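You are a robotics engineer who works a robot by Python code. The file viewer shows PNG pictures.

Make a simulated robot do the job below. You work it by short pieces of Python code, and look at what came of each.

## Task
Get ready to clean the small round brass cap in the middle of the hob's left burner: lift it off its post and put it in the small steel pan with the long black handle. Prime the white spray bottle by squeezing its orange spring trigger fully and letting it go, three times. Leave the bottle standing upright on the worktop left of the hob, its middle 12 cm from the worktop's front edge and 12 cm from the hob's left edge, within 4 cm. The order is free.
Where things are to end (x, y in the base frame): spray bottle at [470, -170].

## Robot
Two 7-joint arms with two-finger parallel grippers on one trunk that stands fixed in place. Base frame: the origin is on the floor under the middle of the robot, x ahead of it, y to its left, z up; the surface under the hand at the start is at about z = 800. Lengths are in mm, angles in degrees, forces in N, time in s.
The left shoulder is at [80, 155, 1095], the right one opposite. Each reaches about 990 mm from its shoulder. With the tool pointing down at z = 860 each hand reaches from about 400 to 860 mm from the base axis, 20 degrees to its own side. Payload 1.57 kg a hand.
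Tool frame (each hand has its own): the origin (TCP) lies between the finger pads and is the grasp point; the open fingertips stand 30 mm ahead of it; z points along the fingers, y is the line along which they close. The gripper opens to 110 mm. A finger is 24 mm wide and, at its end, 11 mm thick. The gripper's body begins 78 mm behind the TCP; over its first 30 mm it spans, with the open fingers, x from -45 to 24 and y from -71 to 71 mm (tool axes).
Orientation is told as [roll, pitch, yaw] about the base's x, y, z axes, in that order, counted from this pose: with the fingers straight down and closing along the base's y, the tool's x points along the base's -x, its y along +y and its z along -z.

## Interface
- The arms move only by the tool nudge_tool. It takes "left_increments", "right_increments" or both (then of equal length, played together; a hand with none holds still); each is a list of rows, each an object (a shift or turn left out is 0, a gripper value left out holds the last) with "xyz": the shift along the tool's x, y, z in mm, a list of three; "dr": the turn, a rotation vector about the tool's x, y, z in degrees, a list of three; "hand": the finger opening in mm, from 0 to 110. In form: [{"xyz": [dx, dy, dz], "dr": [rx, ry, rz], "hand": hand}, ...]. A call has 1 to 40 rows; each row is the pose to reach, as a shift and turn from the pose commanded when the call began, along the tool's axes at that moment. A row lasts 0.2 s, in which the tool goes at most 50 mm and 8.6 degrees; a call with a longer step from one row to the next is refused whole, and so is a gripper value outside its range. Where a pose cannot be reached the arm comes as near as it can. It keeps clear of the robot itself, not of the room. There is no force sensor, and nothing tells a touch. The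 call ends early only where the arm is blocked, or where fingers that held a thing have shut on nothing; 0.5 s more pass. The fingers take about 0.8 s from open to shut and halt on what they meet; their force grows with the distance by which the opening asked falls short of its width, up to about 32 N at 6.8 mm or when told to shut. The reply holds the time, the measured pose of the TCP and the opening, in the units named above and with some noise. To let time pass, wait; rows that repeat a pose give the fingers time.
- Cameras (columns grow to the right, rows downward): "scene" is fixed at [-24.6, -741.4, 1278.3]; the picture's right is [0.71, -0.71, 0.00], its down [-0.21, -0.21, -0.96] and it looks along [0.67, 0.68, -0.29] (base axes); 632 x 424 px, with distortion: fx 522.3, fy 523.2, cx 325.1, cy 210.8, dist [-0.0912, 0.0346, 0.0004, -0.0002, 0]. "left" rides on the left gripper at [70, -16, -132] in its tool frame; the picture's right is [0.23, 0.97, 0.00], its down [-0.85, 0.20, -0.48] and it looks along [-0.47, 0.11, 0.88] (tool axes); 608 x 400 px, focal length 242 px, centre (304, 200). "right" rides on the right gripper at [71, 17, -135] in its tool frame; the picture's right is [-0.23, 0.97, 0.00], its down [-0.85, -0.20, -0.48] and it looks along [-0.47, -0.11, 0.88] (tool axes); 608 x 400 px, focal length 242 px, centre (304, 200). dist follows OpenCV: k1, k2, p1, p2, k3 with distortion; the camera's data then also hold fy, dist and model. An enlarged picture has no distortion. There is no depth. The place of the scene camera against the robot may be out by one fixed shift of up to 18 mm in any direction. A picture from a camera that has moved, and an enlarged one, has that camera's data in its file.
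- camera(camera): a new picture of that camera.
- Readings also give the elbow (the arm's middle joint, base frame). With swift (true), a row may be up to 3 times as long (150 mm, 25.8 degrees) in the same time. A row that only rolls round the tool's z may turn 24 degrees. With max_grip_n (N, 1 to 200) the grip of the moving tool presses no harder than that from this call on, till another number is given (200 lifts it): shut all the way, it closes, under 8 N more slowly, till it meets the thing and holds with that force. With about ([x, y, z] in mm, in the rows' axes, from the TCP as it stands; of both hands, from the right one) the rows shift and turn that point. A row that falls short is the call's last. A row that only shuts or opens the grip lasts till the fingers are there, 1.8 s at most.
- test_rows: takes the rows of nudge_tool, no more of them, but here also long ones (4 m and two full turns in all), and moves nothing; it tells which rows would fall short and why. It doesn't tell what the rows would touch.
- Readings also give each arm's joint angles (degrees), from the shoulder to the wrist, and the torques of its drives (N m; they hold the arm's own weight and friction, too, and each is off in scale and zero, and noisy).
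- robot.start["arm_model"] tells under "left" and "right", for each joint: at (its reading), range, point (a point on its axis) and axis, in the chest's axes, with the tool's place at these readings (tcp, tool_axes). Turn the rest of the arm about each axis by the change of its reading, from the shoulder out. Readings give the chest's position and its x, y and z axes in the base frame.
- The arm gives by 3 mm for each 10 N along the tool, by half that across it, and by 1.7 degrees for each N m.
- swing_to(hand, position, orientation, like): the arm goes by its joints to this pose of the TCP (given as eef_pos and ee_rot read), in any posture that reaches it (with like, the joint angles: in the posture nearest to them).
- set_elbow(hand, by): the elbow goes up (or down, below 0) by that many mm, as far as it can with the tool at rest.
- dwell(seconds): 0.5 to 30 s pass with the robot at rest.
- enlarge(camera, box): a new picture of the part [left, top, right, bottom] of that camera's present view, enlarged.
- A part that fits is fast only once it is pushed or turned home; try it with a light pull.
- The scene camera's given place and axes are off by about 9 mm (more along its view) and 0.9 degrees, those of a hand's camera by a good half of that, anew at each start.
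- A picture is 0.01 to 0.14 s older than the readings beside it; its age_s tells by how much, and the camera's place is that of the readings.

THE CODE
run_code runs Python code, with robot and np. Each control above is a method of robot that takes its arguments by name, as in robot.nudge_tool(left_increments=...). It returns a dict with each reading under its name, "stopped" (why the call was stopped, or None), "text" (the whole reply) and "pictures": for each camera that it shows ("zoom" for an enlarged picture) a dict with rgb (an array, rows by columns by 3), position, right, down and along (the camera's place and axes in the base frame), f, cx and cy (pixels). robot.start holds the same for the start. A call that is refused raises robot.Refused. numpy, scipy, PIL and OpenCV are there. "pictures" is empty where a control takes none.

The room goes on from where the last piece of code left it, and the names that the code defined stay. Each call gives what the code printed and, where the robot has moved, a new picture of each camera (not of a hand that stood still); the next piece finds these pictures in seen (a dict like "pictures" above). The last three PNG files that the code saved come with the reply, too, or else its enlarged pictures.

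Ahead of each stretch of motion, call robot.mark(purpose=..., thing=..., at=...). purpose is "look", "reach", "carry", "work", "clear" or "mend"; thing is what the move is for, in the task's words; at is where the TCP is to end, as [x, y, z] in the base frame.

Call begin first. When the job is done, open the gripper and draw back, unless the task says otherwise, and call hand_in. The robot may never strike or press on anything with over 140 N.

Request:
begin()

```text
The code runs in /workdir/runs/start0.
time: 0.0
left_eef_pos: [623.9, 212.4, 1115.7]
left_ee_rot: [0.0, 0.1, 0.0]
left_gripper_width: 110.1
left_joint angles: [-2.0, 24.6, -5.0, 83.4, -7.5, 71.7, -0.2]
left_joint torques: [-3.26, -21.04, 1.64, -8.46, -0.03, 0.22, -0.17]
left_elbow: [277.8, 206.3, 1432.6]
right_eef_pos: [441.4, -259.5, 1208.8]
right_ee_rot: [0.1, 0.1, 0.1]
right_gripper_width: 110.3
right_joint angles: [5.3, -3.8, -1.8, 104.0, -9.4, 78.7, -5.3]
right_joint torques: [-1.86, -9.43, 2.37, -8.03, 0.23, 0.01, 0.16]
right_elbow: [89.5, -219.2, 1482.8]
chest position: [82.8, -1.9, 1095.5]
chest axes: [[1.0, -0.0002, -0.0028], [0.0002, 1.0, 0.0001], [0.0028, -0.0001, 1.0]]
at 0 s; pictures: scene, right, left
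```

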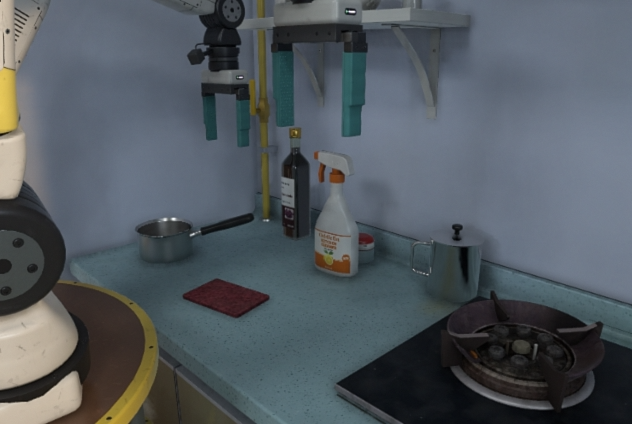

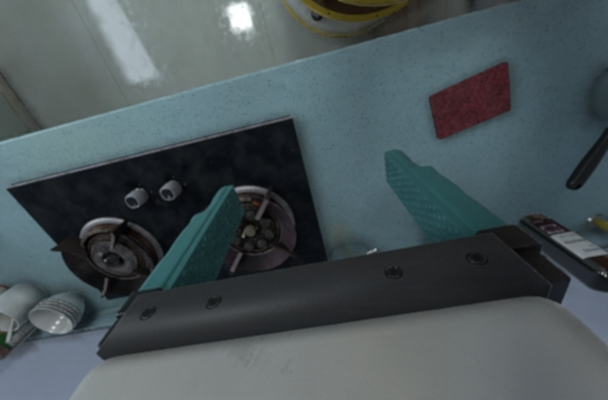

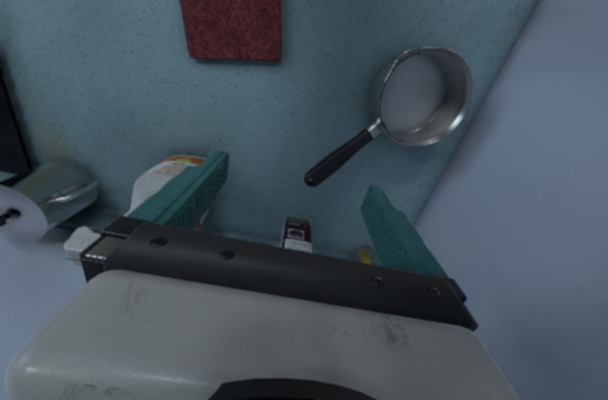

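```python
import json
s=robot.start
for k,v in s.items():
    if k not in('pictures',): print(k, v if k!='text' else '')
for c,p in s['pictures'].items():
    print(c,{k:(v if k!='rgb' else v.shape) for k,v in p.items()})
z1=robot.enlarge(camera='scene',box=[280,130,400,290])
z2=robot.enlarge(camera='scene',box=[450,290,610,410])
z3=robot.enlarge(camera='right',box=[200,175,320,285])
for z in (z1,z2,z3):
    print({k:(v if k!='rgb' else v.shape) for k,v in z['pictures']['zoom'].items()})
```

```text
stopped None
text 
time 0.0
left_eef_pos [623.9, 212.4, 1115.7]
left_ee_rot [0.0, 0.1, 0.0]
left_gripper_width 110.1
left_joint angles [-2.0, 24.6, -5.0, 83.4, -7.5, 71.7, -0.2]
left_joint torques [-3.26, -21.04, 1.64, -8.46, -0.03, 0.22, -0.17]
left_elbow [277.8, 206.3, 1432.6]
right_eef_pos [441.4, -259.5, 1208.8]
right_ee_rot [0.1, 0.1, 0.1]
right_gripper_width 110.3
right_joint angles [5.3, -3.8, -1.8, 104.0, -9.4, 78.7, -5.3]
right_joint torques [-1.86, -9.43, 2.37, -8.03, 0.23, 0.01, 0.16]
right_elbow [89.5, -219.2, 1482.8]
chest position [82.8, -1.9, 1095.5]
chest axes [[1.0, -0.0002, -0.0028], [0.0002, 1.0, 0.0001], [0.0028, -0.0001, 1.0]]
arm_model {'left': {'at': [-1.96, 24.58, -4.95, 83.39, -7.47, 71.73, -0.24], 'range': [[-129.0, 129.0], [-84.0, 118.0], [-147.0, 147.0], [2.0, 147.0], [-164.0, 164.0], [-115.0, 115.0], [-172.0, 172.0]], 'point': [[-2.7, 131.2, -147.8], [-3.1, 155.1, 0.3], [45.5, 170.5, 106.4], [194.0, 206.0, 337.8], [311.6, 211.5, 339.7], [536.6, 212.4, 266.6], [536.9, 212.4, 196.6]], 'axis': [[-0.0028, 0.1594, 0.9872], [0.0346, 0.9866, -0.1592], [-0.4132, -0.1309, -0.9012], [-0.0441, 0.9913, -0.1238], [-0.9511, -0.0037, 0.309], [-0.004, 1.0, -0.0001], [-0.0047, 0.0001, 1.0]], 'slides': [False, False, False, False, False, False, False], 'tcp': [537.7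, 212.4, 23.6], 'tool_axes': [[-1.0, 0.0003, -0.0047], [0.0003, 1.0, -0.0001], [0.0047, -0.0001, -1.0]]}, 'right': {'at': [5.27, -3.79, -1.84, 104.03, -9.39, 78.66, -5.34], 'range': [[-129.0, 129.0], [-84.0, 118.0], [-147.0, 147.0], [2.0, 147.0], [-164.0, 164.0], [-115.0, 115.0], [-172.0, 172.0]], 'point': [[-2.7, -131.0, -147.7], [-3.1, -154.9, 0.4], [-11.2, -172.9, 116.4], [8.2, -220.0, 388.9], [123.6, -237.1, 404.8], [354.7, -258.7, 359.3], [355.0, -258.7, 289.3]], 'axis': [[0.0028, 0.1592, -0.9872], [0.0914, 0.9831, 0.1588], [-0.0685, -0.1529, 0.9859], [0.1232, 0.9793, 0.1604], [0.9771, -0.0915, -0.1922], [0.0933, 0.9956, 0.0003], [0.0046, -0.0001, -1.0]], 'slides': [False, False, False, False, False, False, False], 'tcp': [355.8, -258.7, 116.3], 'tool_axes': [[-1.0, 0.0002, -0.0046], [0.0002, 1.0, -0.0001], [0.0046, -0.0001, -1.0]]}}
scene {'position': array([ -24.6, -741.4, 1278.3]), 'right': array([ 0.7084, -0.7058,  0.    ]), 'down': array([-0.208 , -0.2087, -0.9556]), 'along': array([ 0.6745,  0.6769, -0.2947]), 'f': 522.3, 'cx': 325.1, 'cy': 210.8, 'fy': 523.2, 'dist': array([-0.0912,  0.0346,  0.0004, -0.0002,  0.    ]), 'model': 'radial', 'age_s': 0.101, 'rgb': (424, 632, 3)}
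right {'position': array([ 370.9, -242.8, 1344.9]), 'right': array([0.2276, 0.9738, 0.0013]), 'down': array([ 0.8554, -0.2006,  0.4776]), 'along': array([ 0.4654, -0.1076, -0.8786]), 'f': 241.7, 'cx': 304.0, 'cy': 200.0, 'age_s': 0.025, 'rgb': (400, 608, 3)}
left {'position': array([ 555.4,  194.7, 1246.8]), 'right': array([-2.263e-01,  9.741e-01, -1.000e-04]), 'down': array([0.8564, 0.1991, 0.4763]), 'along': array([ 0.464 ,  0.1077, -0.8793]), 'f': 241.7, 'cx': 304.0, 'cy': 200.0, 'age_s': 0.023, 'rgb': (400, 608, 3)}
{'position': array([ -24.6, -741.4, 1278.3]), 'right': array([ 0.7084, -0.7058,  0.    ]), 'down': array([-0.208 , -0.2087, -0.9556]), 'along': array([ 0.6745,  0.6769, -0.2947]), 'f': 1372.6, 'cx': 276.5, 'cy': 212.7, 'age_s': 0.101, 'rgb': (421, 632, 3)}
{'position': array([ -24.6, -741.4, 1278.3]), 'right': array([ 0.7084, -0.7058,  0.    ]), 'down': array([-0.208 , -0.2087, -0.9556]), 'along': array([ 0.6745,  0.6769, -0.2947]), 'f': 1739.9, 'cx': -385.6, 'cy': -265.3, 'age_s': 0.101, 'rgb': (421, 632, 3)}
{'position': array([ 370.9, -242.8, 1344.9]), 'right': array([0.2276, 0.9738, 0.0013]), 'down': array([ 0.8554, -0.2006,  0.4776]), 'along': array([ 0.4654, -0.1076, -0.8786]), 'f': 879.0, 'cx': 464.0, 'cy': 90.9, 'age_s': 0.025, 'rgb': (400, 608, 3)}
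at 0 s; pictures: 002_zoom.png, 003_zoom.png, 004_zoom.png
```

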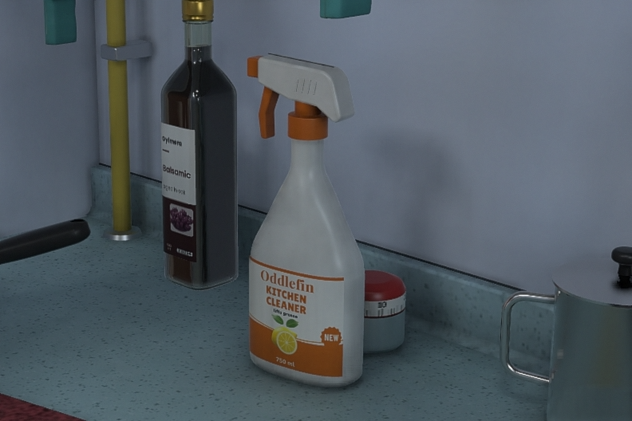

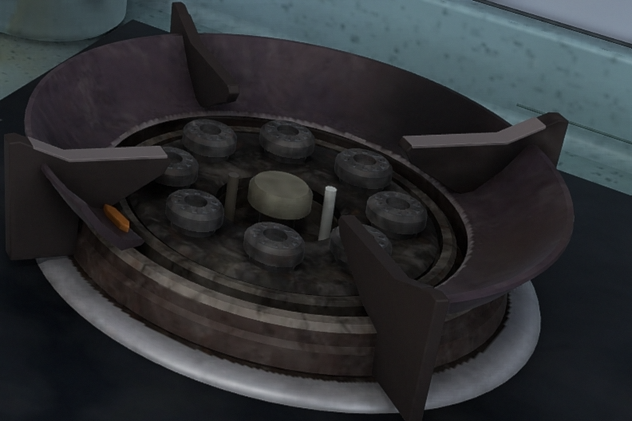

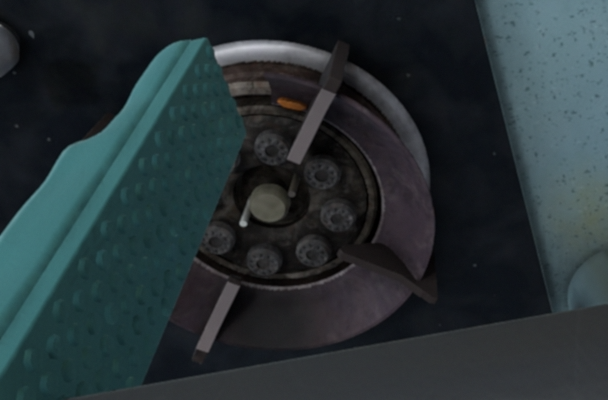

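```python
import cv2
from PIL import Image
from scipy.spatial.transform import Rotation as Rot
def ray(p,u,v):
    if 'dist' in p and p.get('dist') is not None:
        K=np.array([[p['f'],0,p['cx']],[0,p.get('fy',p['f']),p['cy']],[0,0,1]])
        x,y=cv2.undistortPoints(np.array([[[u,v]]],float),K,np.array(p['dist']))[0,0]
    else:
        x=(u-p['cx'])/p['f']; y=(v-p['cy'])/p['f']
    d=np.array(p['right'])*x+np.array(p['down'])*y+np.array(p['along'])
    return np.array(p['position'],float), d/np.linalg.norm(d)
def onz(p,u,v,z):
    o,d=ray(p,u,v); return o+d*(z-o[2])/d[2]
def tri(*rs):
    A=np.zeros((3,3));b=np.zeros(3)
    for o,d in rs:
        M=np.eye(3)-np.outer(d,d);A+=M;b+=M@o
    x=np.linalg.solve(A,b)
    return x.round(1),[round(np.linalg.norm(np.cross(x-o,d)),1) for o,d in rs]
def proj(p,X):
    d=np.array(X,float)-p['position']
    x=d@p['right']/(d@p['along']);y=d@p['down']/(d@p['along'])
    if p.get('dist') is not None:
        k1,k2,p1,p2,k3=p['dist'];r2=x*x+y*y
        k=1+k1*r2+k2*r2*r2
        x,y=x*k+2*p1*x*y+p2*(r2+2*x*x), y*k+p1*(r2+2*y*y)+2*p2*x*y
    return np.array([p['cx']+p['f']*x,p['cy']+p.get('fy',p['f'])*y])
def zoom(c,box): return robot.enlarge(camera=c,box=box)['pictures']['zoom']
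Z1,Z2,Z3=[z['pictures']['zoom'] for z in (z1,z2,z3)]
S0,R0,L0=[robot.start['pictures'][c] for c in ('scene','right','left')]
print('cap',tri(ray(Z2,280,186),ray(Z3,268,204)))
print('white pin',tri(ray(Z2,331,188),ray(Z3,243,224)))
print('other pin',tri(ray(Z2,233,178),ray(Z3,292,195)))
print('hob corner',tri(ray(S0,336,384),ray(R0,292,117)))
print('pad',tri(ray(S0,183,295),ray(R0,508,62)),tri(ray(S0,269,297),ray(R0,437,139),ray(L0,191,58)))
print('handle end',tri(ray(S0,252,217),ray(R0,570,186),ray(L0,309,181)))
Z4=zoom('scene',[300,140,372,200])
Z5=zoom('left',[50,130,250,280])
Z6=zoom('scene',[120,195,270,285])
```

```text
cap (array([ 693. , -457.9,  842.2]), [np.float64(0.6), np.float64(0.6)])
white pin (array([ 701.7, -478.1,  846.7]), [np.float64(1.3), np.float64(1.3)])
other pin (array([ 689. , -438.5,  840.6]), [np.float64(2.2), np.float64(2.2)])
hob corner (array([ 452.7, -287. ,  806.6]), [np.float64(1.2), np.float64(1.2)])
pad (array([451.2, 150.7, 798.8]), [np.float64(0.1), np.float64(0.1)]) (array([576.6,  18.4, 799.5]), [np.float64(4.2), np.float64(1.1), np.float64(5.2)])
handle end (array([703.9, 240.5, 892.4]), [np.float64(3.0), np.float64(3.4), np.float64(3.8)])
at 0 s; pictures: 005_zoom.png, 006_zoom.png, 007_zoom.png
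```

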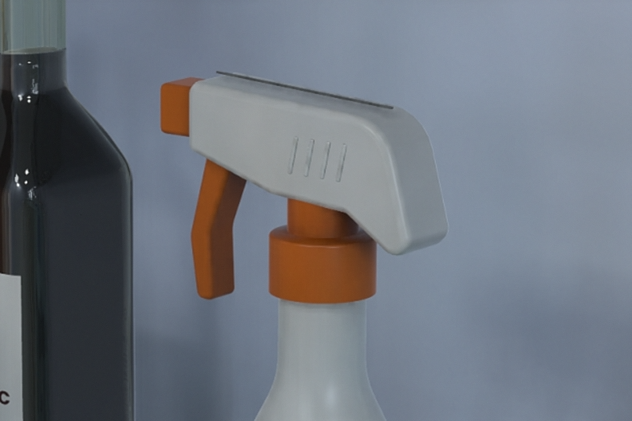

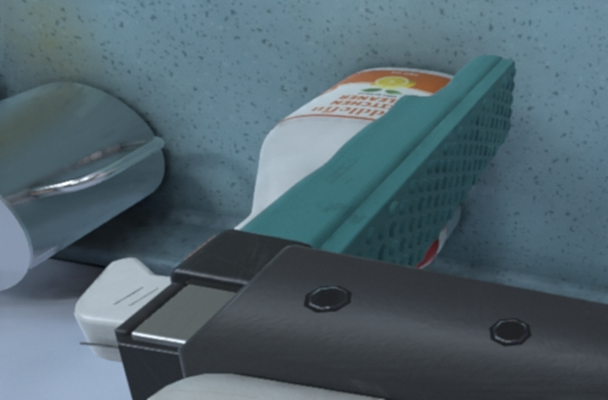

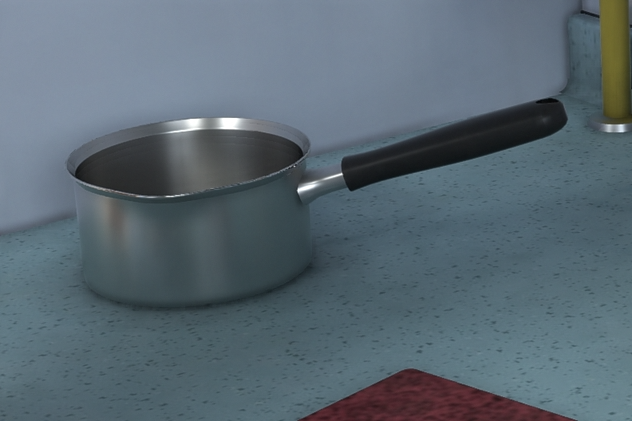

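```python
np.set_printoptions(suppress=True,precision=1)
print('front edge',[onz(R0,u,v,800) for u,v in [(0,142),(300,58),(520,3)]],[onz(S0,u,v,800) for u,v in [(160,333),(265,415)]])
print('hob left edge',[onz(R0,u,v,807) for u,v in [(292,117),(327,260)]],[onz(S0,u,v,807) for u,v in [(336,384),(479,297)]])
print('bottle base',[onz(Z1,u,v,800) for u,v in [(251,362),(275,378),(305,387),(335,388),(362,376)]])
print('bottle base L',[onz(Z5,u,v,800) for u,v in [(345,72),(400,66),(450,74)]])
print('lemon',tri(ray(Z1,286,342),ray(Z5,394,83)))
print('back head',tri(ray(Z4,398,252),ray(Z5,122,261)))
print('ribs',tri(ray(Z4,341,162),ray(Z5,128,295)))
print('wall',[onz(S0,u,v,800) for u,v in [(260,215),(410,262),(72,270)]])
Z7=zoom('left',[295,30,490,195])
Z8=zoom('scene',[180,0,480,200])
Z9=zoom('right',[420,100,608,300])
```

```text
front edge [array([ 356.6, -946.2,  800. ]), array([ 351.7, -245.6,  800. ]), array([358.7, 155.6, 800. ])] [array([341.2,  42.5, 800. ]), array([ 337.5, -260.5,  800. ])]
hob left edge [array([ 453.6, -287.7,  807. ]), array([ 866. , -288.6,  807. ])] [array([ 451.2, -286.8,  807. ]), array([ 859.2, -292.6,  807. ])]
bottle base [array([741.7,  59.3, 800. ]), array([732.5,  20.2, 800. ]), array([737.4, -10.5, 800. ]), array([753.7, -29.6, 800. ]), array([788.1, -29.2, 800. ])]
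bottle base L [array([760. , -30.7, 800. ]), array([746.5,   7.8, 800. ]), array([744.4,  42.9, 800. ])]
lemon (array([744.9,  17.7, 831. ]), [np.float64(1.4), np.float64(1.4)])
back head (array([ 766.2,  -14.3, 1023.2]), [np.float64(1.4), np.float64(1.4)])
ribs (array([ 761.7,    6.2, 1047.4]), [np.float64(2.4), np.float64(2.4)])
wall [array([899.8, 466. , 800. ]), array([922.9, -75. , 800. ]), array([329.5, 442. , 800. ])]
at 0 s; pictures: 008_zoom.png, 009_zoom.png, 010_zoom.png
```

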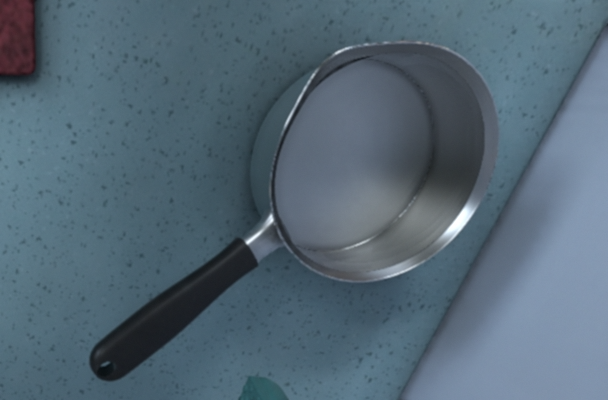

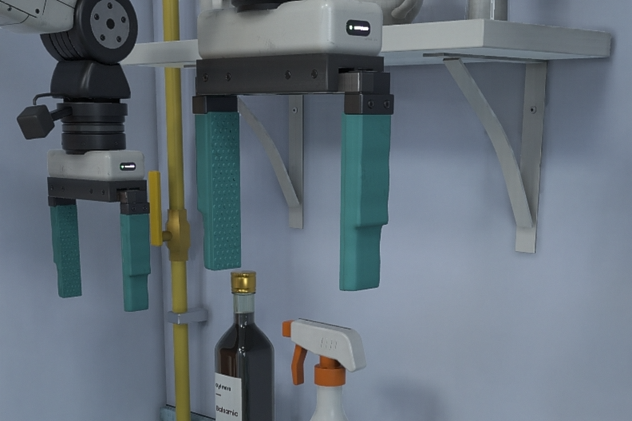

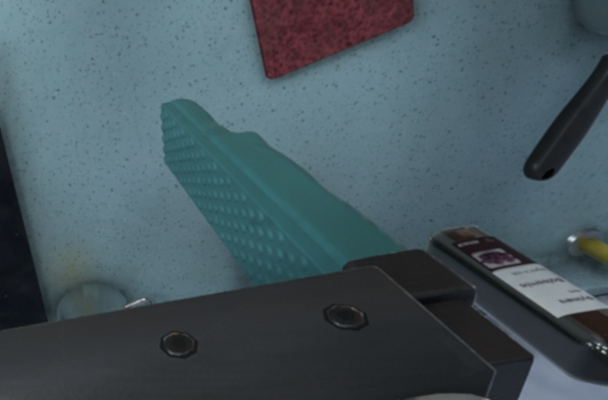

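```python
def onplane(p,u,v,P,n):
    o,d=ray(p,u,v);n=np.array(n,float);return o+d*((np.array(P)-o)@n)/(d@n)
print('top line',onz(Z4,218,72,1075),onz(Z4,393,107,1075))
print('label stripe',onz(Z1,250,260,893),onz(Z1,344,279,893))
print('stripe end',tri(ray(Z1,344,279),ray(Z5,277,123)))
print('neck ray',[onplane(Z4,322,290,[x,0,0],[1,0,0]) for x in (760,770,780)],Z4['f'])
yaw=np.radians(12);n=[np.cos(yaw),np.sin(yaw),0];C=onplane(Z4,322,290,[772,0,0],[1,0,0]);t=np.array([-n[1],n[0],0])
for nm,(u,v) in dict(collarL=(269,285),collarR=(376,290),collartop=(322,236),collarbot=(322,288),trigtip=(215,294),trigtipfront=(206,294),knee=(201,232),trigtop=(218,160),tailbot=(420,247),tailback=(432,235),nozzle=(170,105),top=(300,88)).items():
    X=onplane(Z4,u,v,C,n);print(nm,X,round((X-C)@t,1))
# pan
def fitc(P):
    P=np.array(P)[:,:2];A=np.c_[2*P,np.ones(len(P))];s=np.linalg.lstsq(A,(P**2).sum(1),rcond=None)[0]
    r=np.sqrt(s[2]+s[0]**2+s[1]**2);return s[:2],round(r,1),round(np.std(np.linalg.norm(P-s[:2],axis=1)),2)
for z in (860,870,880):
    print(z,fitc([onz(Z7,u,v,z) for u,v in [(410,41),(470,66),(499,135),(480,205),(430,259),(360,282),(300,260),(271,190)]]),
      fitc([onz(Z6,u,v,z) for u,v in [(66,165),(120,130),(210,117),(280,123),(311,146),(270,180),(220,192),(90,189)]]))
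print('left wall',[onz(L0,u,v,800) for u,v in [(539,2),(415,222)]])
print('shelf',onplane(Z8,611,55,[950,0,0],[1,0,0]),onplane(Z8,526,252,[950,0,0],[1,0,0]))
y0=onplane(Z8,611,55,[950,0,0],[1,0,0])[1];print(onplane(Z8,484,46,[0,y0,0],[0,1,0]))
print('jug',onz(S0,452,303,800),onz(S0,427,292,800),'balsamic',onz(S0,296,239,800),onz(S0,283,235,800),'timer',onz(Z1,380,353,800))
print('jug handle',tri(ray(Z1,505,368),ray(Z5,160,143)))
```

```text
top line [ 743.5   38.4 1075. ] [ 740.7  -36.1 1075. ]
label stripe [744.1  62.2 893. ] [765.9 -26.9 893. ]
stripe end (array([762.5, -27.2, 892. ]), [np.float64(2.8), np.float64(2.8)])
neck ray [array([ 760. ,   10.1, 1009.4]), array([ 770. ,   19.7, 1006. ]), array([ 780. ,   29.3, 1002.5])] 3663.5
collarL [ 767.9   40.7 1004.2] 19.5
collarR [ 776.     2.6 1007.9] -19.5
collartop [ 772.    21.8 1022.4] 0.1
collarbot [ 772.    21.6 1005.9] 0.0
trigtip [763.7  60.5 998.6] 39.7
trigtipfront [763.   63.8 998.1] 43.1
knee [ 762.7   65.6 1018. ] 45.0
trigtop [ 764.    59.3 1041.8] 38.5
tailbot [ 779.2  -12.4 1023.4] -34.8
tailback [ 780.1  -16.5 1027.6] -39.0
nozzle [ 760.3   76.9 1057.3] 56.5
top [ 770.3   29.8 1067.7] 8.4
860 (array([555.9, 379.9]), np.float64(68.0), np.float64(0.44)) (array([554. , 406.7]), np.float64(72.9), np.float64(1.79))
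870 (array([555.9, 375.1]), np.float64(66.3), np.float64(0.43)) (array([540.2, 379.2]), np.float64(71.1), np.float64(1.75))
880 (array([555.9, 370.3]), np.float64(64.5), np.float64(0.42)) (array([526.4, 351.8]), np.float64(69.4), np.float64(1.71))
left wall [array([394.4, 508.5, 800. ]), array([789.5, 501. , 800. ])]
shelf [ 950.  -175.7 1329.7] [ 950.   -93.7 1136.4]
[ 747.2 -175.7 1329.9]
jug [ 810.7 -260.5  800. ] [ 817.1 -196.2  800. ] balsamic [837.1 232.5 800. ] [833.  280.6 800. ] timer [836.8  -7.1 800. ]
jug handle (array([ 830.2, -145.6,  830.2]), [np.float64(0.2), np.float64(0.2)])
at 0 s; pictures: none, as the robot has not moved
```

```python
from scipy.optimize import least_squares
from scipy.spatial.transform import Slerp
AM=robot.start['arm_model'];CP=np.array(robot.start['chest position']);CA=np.array(robot.start['chest axes']).T
R_0=np.diag([-1.,1,-1])
def RM(rpy): return Rot.from_euler('xyz',rpy,degrees=True).as_matrix()@R_0
def RPY(R): return Rot.from_matrix(R@R_0).as_euler('xyz',degrees=True)
def fk(h,q):
    m=AM[h];R=np.eye(3);t=np.zeros(3);pts=[]
    for i in range(7):
        p=np.array(m['point'][i]);a=np.array(m['axis'][i]);pts.append(CP+CA@(R@p+t))
        Ri=Rot.from_rotvec(a/np.linalg.norm(a)*np.radians(q[i]-m['at'][i])).as_matrix()
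        t=R@(p-Ri@p)+t;R=R@Ri
    return CP+CA@(R@np.array(m['tcp'])+t),CA@R@np.array(m['tool_axes']).T,np.array(pts)
def ik(h,P,R,q0,w=0.02):
    rg=np.array(AM[h]['range']);q0=np.clip(q0,rg[:,0]+1.1,rg[:,1]-1.1)
    def f(q):
        p,r,_=fk(h,q);return np.r_[p-P,np.degrees(Rot.from_matrix(r@R.T).as_rotvec())*4,w*(q-q0)]
    s=least_squares(f,q0,bounds=(rg[:,0]+1,rg[:,1]-1));return s.x,np.linalg.norm(s.fun[:6])
last=robot.start
cmd={h:(np.array(last[h+'_eef_pos']),RM([0,0,0])) for h in('left','right')}
def ori(yaw,down): # fingers point along heading yaw, 'down' degrees below level
    return RM([0,-(90-down),yaw])
def torows(h,poses):
    P0,R0_=cmd[h];rows=[]
    for ps in poses:
        P,R=ps[0],ps[1]
        r={'xyz':[float(x) for x in R0_.T@(np.array(P)-P0)],'dr':[float(x) for x in np.degrees(Rot.from_matrix(R0_.T@R).as_rotvec())]}
        if len(ps)>2 and ps[2] is not None:r['hand']=float(ps[2])
        rows.append(r)
    return rows
print(fk('left',last['left_joint angles'])[0],fk('right',last['right_joint angles'])[0])
for dn in (0,10,20):
    q=np.array(last['left_joint angles'])
    for P,R in [([640,10,1020],ori(12,dn)),([768,33,1008],ori(12,dn)),([600,-60,1030],ori(-15,dn)),([480,-160,1008],ori(-40,dn)),([480,-160,1008],ori(-20,dn)),([480,-160,1008],ori(-60,dn))]:
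        q,e=ik('left',np.array(P),R,q);print(dn,P,q,round(e,1),fk('left',q)[2][[3,5]].ravel())
print(robot.test_rows(left_increments=torows('left',[([640,10,1020],ori(12,10)),([768,33,1008],ori(12,10)),([600,-60,1030],ori(-15,10)),([480,-160,1008],ori(-45,10)),([420,-100,1020],ori(-45,10))]))['text'])
```

```text
[ 620.7  210.5 1117.4] [ 438.8 -260.7 1211. ]
0 [640, 10, 1020] [-55.   52.2 -29.4 130.1  46.3 -74.1   5.5] 0.0 [ 284.6  -69.4 1348.4  402.3  -40.5 1020.1]
0 [768, 33, 1008] [-44.   58.9 -32.2 109.8  39.  -63.    2.8] 0.0 [ 347.5  -46.5 1305.1  530.3  -17.5 1008. ]
0 [600, -60, 1030] [-52.3  48.  -28.9 139.8  15.2 -85.5  12.5] 0.0 [ 286.5  -43.1 1367.9  365.3    2.9 1030. ]
0 [480, -160, 1008] [ -61.6   55.7  -28.8  146.     2.2 -101.9   17.2] 12.6 [ 259.  -105.2 1333.3  303.5   -9.7  999.6]
0 [480, -160, 1008] [-67.9  51.9 -17.  144.8  35.4 -91.4  11.1] 0.0 [ 214.9 -111.9 1354.3  251.6  -76.9 1008. ]
0 [480, -160, 1008] [ -56.7   58.   -41.8  143.2  -29.7 -110.2   19. ] 0.0 [ 291.9  -90.7 1321.3  358.5   50.4 1008. ]
10 [640, 10, 1020] [-53.4  44.4 -27.6 130.7  45.4 -62.7  -1.5] 0.0 [ 272.   -32.4 1385.5  405.9  -39.8 1062.3]
10 [768, 33, 1008] [-42.2  52.3 -29.5 110.4  38.6 -51.6  -3.5] 0.0 [ 337.4  -18.2 1339.9  533.9  -16.8 1050.2]
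10 [600, -60, 1030] [-47.6  38.2 -23.3 140.2  12.4 -70.4   4.2] 0.0 [ 273.3   11.9 1408.8  368.8    1.9 1072.2]
10 [480, -160, 1008] [-55.   42.9 -22.2 146.   -4.5 -81.5   7.7] 20.0 [ 259.8  -33.7 1392.5  313.7  -16.4 1047.1]
10 [480, -160, 1008] [-65.1  42.7 -14.4 145.9  32.8 -77.8   3.8] 0.0 [ 211.7  -63.8 1397.2  255.1  -78.2 1050.2]
10 [480, -160, 1008] [-46.7  42.5 -30.2 144.2 -38.6 -86.2   9.7] 0.0 [ 292.6    0.8 1390.4  360.3   47.2 1050.2]
20 [640, 10, 1020] [-54.   38.5 -29.2 129.5  47.5 -48.7  -8.5] 0.0 [ 253.7   -6.6 1411.3  416.7  -37.5 1103.2]
20 [768, 33, 1008] [-42.1  47.7 -29.9 108.9  41.7 -37.7 -10. ] 0.0 [ 324.6   -1.6 1363.   544.7  -14.5 1091.2]
20 [600, -60, 1030] [-44.9  30.7 -20.  138.4  13.4 -53.3  -2.1] 0.0 [ 252.8   51.9 1435.1  379.4   -0.9 1113.2]
20 [480, -160, 1008] [-48.9  31.7 -14.3 146.   -4.2 -60.4   0.9] 12.1 [ 243.1   32.5 1433.6  315.9  -20.3 1095.4]
20 [480, -160, 1008] [-61.8  34.3 -11.6 144.9  33.5 -62.3  -4.2] 0.0 [ 205.8  -14.6 1429.4  265.4  -81.9 1091.2]
20 [480, -160, 1008] [-38.6  31.9 -18.9 143.4 -41.  -63.5   7.8] 0.0 [ 273.8   66.1 1427.6  365.8   37.7 1091.1]
left hand would fall short: row 4, 5 (row 4: joint 4 at its end (1 is at the shoulder); short by 61.0 mm and 12.0 degrees; no clear posture reaches the last pose from here)
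at 0 s; pictures: scene
```

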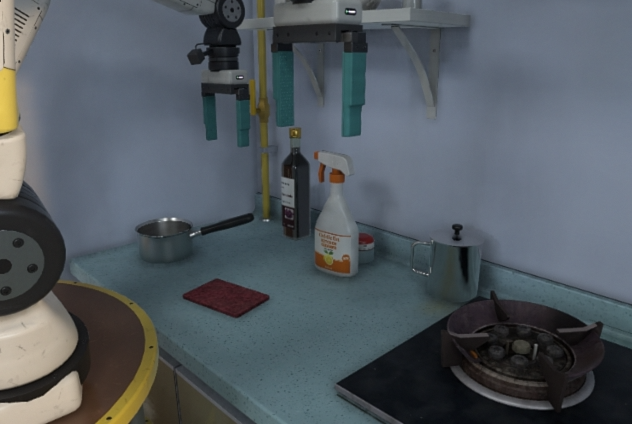

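```python
def test(h,poses):
    t=robot.test_rows(**{h+'_increments':torows(h,poses)})['text'];return t.split('\nat ')[0]
for dn in (10,15):
  for yw in (-70,-80,-90):
    G=np.array([480,-170,1003.]);R=ori(yw,dn)
    ps=[([650,10,1025],ori(12,dn)),([768,33,1003],ori(12,dn)),([700,0,1030],ori(-5,dn)),([600,-80,1030],ori(-40,dn)),([500,-160,1030],ori(yw+5,dn)),(G,R),(G-70*R[:,2],R)]
    print(dn,yw,test('left',ps))
    q=np.array(last['left_joint angles'])
    for P,R in ps:q,e=ik('left',np.array(P),R,q)
    print('   ',q,round(e,1),fk('left',q)[2][[3,5]].ravel())
for yw in (108,-72):
    print(yw,test('right',[([600,-400,1050],RM([0,0,yw/2])),([693,-458,960],RM([0,0,yw])),([693,-458,860],RM([0,0,yw]))]))
# burner supports
print('supports',tri(ray(Z2,165,152),ray(Z3,294,162)),tri(ray(Z2,407,141),ray(Z3,233,283)),tri(ray(Z2,235,88),ray(Z3,341,250)))
print('outer',tri(ray(Z2,14,135),ray(Z3,333,72)),tri(ray(Z2,560,115),ray(Z3,199,360)),tri(ray(Z2,178,3),ray(Z3,435,300)))
print('nozzles',tri(ray(Z2,195,202),ray(Z3,272,148)),tri(ray(Z2,209,128),ray(Z3,338,215)),tri(ray(Z2,287,130),ray(Z3,314,250)),tri(ray(Z2,363,157),ray(Z3,263,260)),tri(ray(Z2,397,201),ray(Z3,217,239)))
```

```text
10 -70 every row is in reach
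    [-29.7  37.5 -27.  145.  -63.1 -85.3   4.9] 0.0 [ 319.3   84.5 1401.2  374.5  119.6 1057.4]
10 -80 every row is in reach
    [-27.6  39.4 -29.1 136.3 -76.3 -86.5  10.6] 0.0 [ 332.3   88.4 1391.4  426.4  133.6 1057.4]
10 -90 every row is in reach
    [-27.2  42.8 -31.  126.8 -86.6 -90.4  16. ] 0.0 [ 347.3   81.7 1376.3  480.   138.2 1057.4]
15 -70 every row is in reach
    [-26.   30.9 -21.1 144.9 -64.4 -73.2   7.4] 0.0 [ 294.4  115.6 1424.2  376.6  114.1 1084.1]
15 -80 every row is in reach
    [-24.2  33.4 -23.3 136.4 -78.9 -75.5  14. ] 0.0 [ 310.1  116.6 1413.6  427.5  127.7 1084. ]
15 -90 every row is in reach
    [-24.4  37.3 -25.9 127.  -90.  -80.6  19.7] 0.0 [ 328.1  106.6 1398.3  480.   132.3 1084. ]
108 every row is in reach
-72 every row is in reach
supports (array([ 651.5, -421.1,  862.2]), [np.float64(1.3), np.float64(1.3)]) (array([ 738.6, -495.4,  862.7]), [np.float64(1.1), np.float64(1.1)]) (array([ 730.9, -414.3,  860.7]), [np.float64(0.4), np.float64(0.4)])
outer (array([ 590.9, -375.5,  875.3]), [np.float64(2.0), np.float64(2.0)]) (array([ 796. , -541.3,  871.3]), [np.float64(0.5), np.float64(0.5)]) (array([ 779.4, -358.3,  871.3]), [np.float64(0.8), np.float64(0.8)])
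nozzles (array([ 648.1, -438.8,  845.1]), [np.float64(0.6), np.float64(0.6)]) (array([ 711.5, -412.4,  845.8]), [np.float64(0.1), np.float64(0.1)]) (array([ 738.6, -439. ,  844.4]), [np.float64(0.4), np.float64(0.4)]) (array([ 737.3, -476.7,  846.2]), [np.float64(0.2), np.float64(0.2)]) (array([ 712.5, -502.7,  845.1]), [np.float64(0.1), np.float64(0.1)])
at 0 s; pictures: scene
```

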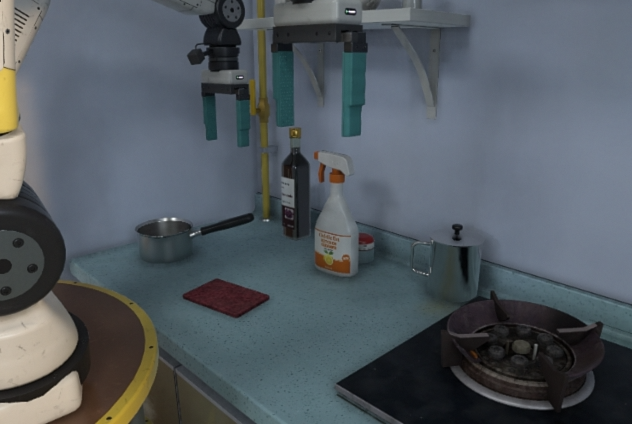

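```python
from scipy.interpolate import CubicSpline, PchipInterpolator
def path(h,wps,vmax=40,wmax=7.5,hand=None,n=None,nmin=3):
    P0,R0_=cmd[h]
    Ps=np.array([P0]+[w[0] for w in wps],float);Rs=Rot.from_matrix([R0_]+[w[1] for w in wps])
    seg=[max(np.linalg.norm(Ps[i+1]-Ps[i])/vmax,np.degrees((Rs[i].inv()*Rs[i+1]).magnitude())/wmax,1e-3) for i in range(len(wps))]
    s=np.r_[0,np.cumsum(seg)];fp=PchipInterpolator(s,Ps);fr=Slerp(s,Rs)
    N=n or max(nmin,int(np.ceil(s[-1]))+2)
    while True:
        k=np.arange(N)+.5;v=np.minimum(1,np.minimum(k,N-k)/2.5);u=np.clip(np.cumsum(v)/v.sum()*s[-1],0,s[-1])
        P=fp(u);R=fr(u);Pa=np.vstack([P0,P]);Ra=fr(np.r_[0,u])
        if np.linalg.norm(np.diff(Pa,axis=0),axis=1).max()<min(49,vmax*1.25) and np.degrees((Ra[:-1].inv()*Ra[1:]).magnitude()).max()<min(8.5,wmax*1.15):break
        N+=1
    out=[]
    for i in range(N):
        g=None
        if hand is not None and i>=N//3:g=hand
        out.append((P[i],R[i].as_matrix(),g))
    return out
def show(r,hs=('left','right')):
    for h in hs:print(h,r[h+'_eef_pos'],r[h+'_ee_rot'],'w',r[h+'_gripper_width'],'q',r[h+'_joint angles'],'tau',r[h+'_joint torques'])
    print('t',r['time'],'stopped',r['stopped'])
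def run(h,poses,**kw):
    global last
    r=robot.nudge_tool(**{h+'_increments':torows(h,poses)},**kw);last=r
    cmd[h]=(np.array(poses[-1][0],float),poses[-1][1]);show(r,(h,))
    if r['stopped']:print(r['text'])
    return r
Rg=ori(12,12);Pg=np.array([768,35,1002.]);Pp=Pg-95*Rg[:,2]
ps=path('left',[(Pp,Rg)],hand=85)
print(len(ps),test('left',ps),Pp)
robot.mark(purpose='reach',thing='white spray bottle',at=Pp.tolist())
r=run('left',ps)
L1=robot.camera(camera='left')['pictures']['left']
```

```text
13 every row is in reach [ 677.1   15.7 1021.8]
left [676.9, 16.7, 1022.8] [0.6, -78.0, 11.3] w 85.0 q [-78.4, 71.0, -67.8, 125.9, 25.0, -33.2, 42.3] tau [-1.94, -20.53, -7.51, -2.23, 0.43, -0.86, -0.08]
t 4.4 stopped None
at 4 s; pictures: scene, left
```

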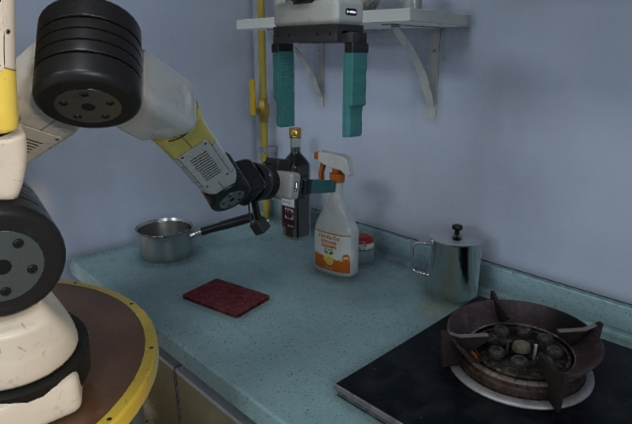

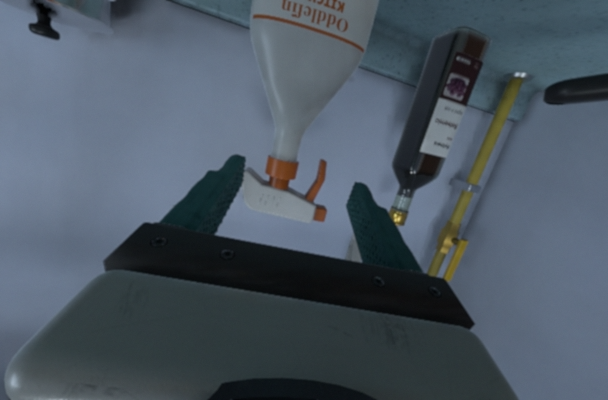

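```python
print(r['left_elbow'])
Za=zoom('left',[228,140,340,235])
Zb=zoom('left',[235,0,395,110])
Zc=zoom('scene',[285,140,372,205])
print({k:v for k,v in Za.items() if k!='rgb'})
```

```text
[189.5, -180.7, 1263.0]
{'position': array([540. , -29.7, 980.7]), 'right': array([-0.2,  0.9, -0.2]), 'down': array([-0.3,  0.1,  0.9]), 'along': array([0.9, 0.3, 0.3]), 'f': 1017.8, 'cx': 388.2, 'cy': 252.6, 'age_s': 0.022}
at 4 s; pictures: 026_zoom.png, 027_zoom.png, 028_zoom.png
```

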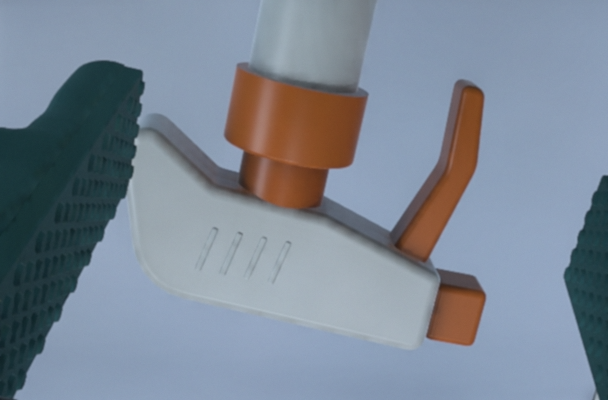

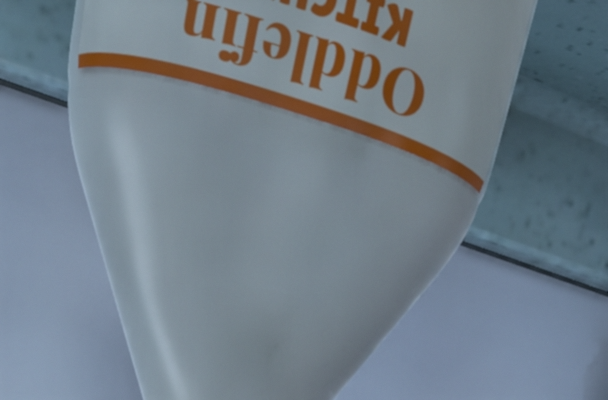

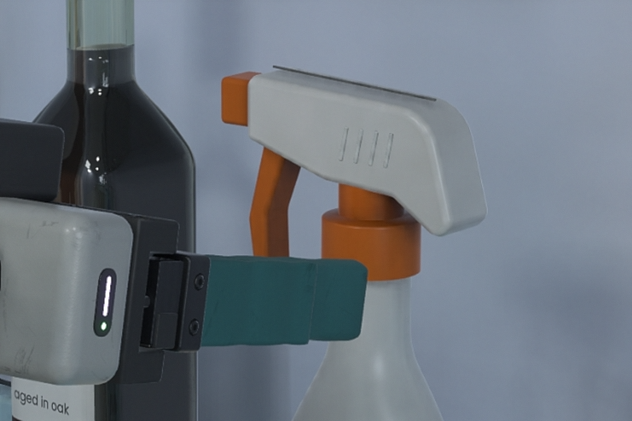

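```python
np.set_printoptions(suppress=True,precision=1)
def meas(h,r=None):
    r=r or last;return np.array(r[h+'_eef_pos']),RM(r[h+'_ee_rot'])
P,R=meas('left')
for pt in ([-12,-53.5,30],[12,-53.5,30],[-12,-42.5,30],[12,-42.5,30],[12,42.5,30],[-12,42.5,30]):
    X=P+R@pt;print(pt,X,proj(Zc,X),proj(Za,X))
F={'rib front top':((297,139),(289,242)), 'x':None}
print('rib front bottom',tri(ray(Z4,290,173),ray(Za,289,241)))
print('rib front top',tri(ray(Z4,296,138),ray(Za,274,282)))
print('rib back bottom',tri(ray(Z4,338,181),ray(Za,215,228)))
print('rib back top',tri(ray(Z4,344,144),ray(Za,198,269)))
print('nozzle near front top',tri(ray(Z4,162,84),ray(Za,473,345)))
print('nozzle near front bottom',tri(ray(Z4,162,132),ray(Za,486,293)))
print('trig tip near front',tri(ray(Z4,198,295),ray(Za,484,90)))
print('knee near front',tri(ray(Z4,191,234),ray(Za,477,166)))
print('tail near bottom',tri(ray(Z4,396,252),ray(Za,150,128)))
print('collar bottom centre',tri(ray(Z4,322,290),ray(Za,302,79)))
print('collar top centre',tri(ray(Z4,322,234),ray(Za,288,147)))
print('collar width px',np.hypot(368-237,93-64)/Za['f'],107/Z4['f'])
```

```text
[-12, -53.5, 30] [ 719.1  -29.1 1028.2] [370.8 253.2] [ 78.9 174.8]
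[12, -53.5, 30] [ 714.2  -30.1 1004.7] [361.7 329.2] [91.6 43.4]
[-12, -42.5, 30] [ 716.8  -18.3 1028.2] [341.1 248.6] [142.2 187.9]
[12, -42.5, 30] [ 711.9  -19.3 1004.7] [332.1 324.2] [159.   58.3]
[12, 42.5, 30] [ 694.4   63.9 1004.9] [113.9 287.3] [650.  167.2]
[-12, 42.5, 30] [ 699.3   64.8 1028.4] [121.9 214.6] [604.6 284. ]
rib front bottom (array([ 753.6,   17.4, 1045.4]), [np.float64(0.3), np.float64(0.3)])
rib front top (array([ 755.1,   16.4, 1056. ]), [np.float64(0.4), np.float64(0.4)])
rib back bottom (array([ 756.8,    0.9, 1045.3]), [np.float64(0.2), np.float64(0.2)])
rib back top (array([ 758.1,   -0.7, 1056.2]), [np.float64(0.3), np.float64(0.3)])
nozzle near front top (array([ 750.5,   67.6, 1065.2]), [np.float64(2.2), np.float64(2.2)])
nozzle near front bottom (array([ 748.4,   66.1, 1050.8]), [np.float64(1.9), np.float64(1.9)])
trig tip near front (array([ 746.7,   50.9, 1003.1]), [np.float64(0.2), np.float64(0.2)])
knee near front (array([ 748.8,   55.1, 1020.8]), [np.float64(0.7), np.float64(0.7)])
tail near bottom (array([ 763.4,  -16.4, 1026.1]), [np.float64(1.1), np.float64(1.1)])
collar bottom centre (array([ 763.1,   14.1, 1009.3]), [np.float64(1.3), np.float64(1.3)])
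collar top centre (array([ 764.1,   14.6, 1025.9]), [np.float64(0.5), np.float64(0.5)])
collar width px 0.13182504618086122 0.0292070424457486
at 4 s; pictures: none, as the robot has not moved
```

```python
def sv(p,name,g=0.6,k=2,pts=None):
    a=(255*(p['rgb']/255.)**g).astype(np.uint8);a=cv2.resize(a,None,fx=k,fy=k,interpolation=cv2.INTER_CUBIC)
    for q in (pts or []):cv2.circle(a,(int(round(q[0]*k)),int(round(q[1]*k))),3,(255,0,0),-1)
    Image.fromarray(a).save(name)
Zd=zoom('left',[205,135,395,240]);sv(Zd,'a.png')
Ze=zoom('left',[130,120,470,320]);sv(Ze,'b.png')
Zf=zoom('scene',[265,160,345,210]);sv(Zf,'c.png')
```

```text
at 4 s; pictures: a.png, b.png, c.png
```

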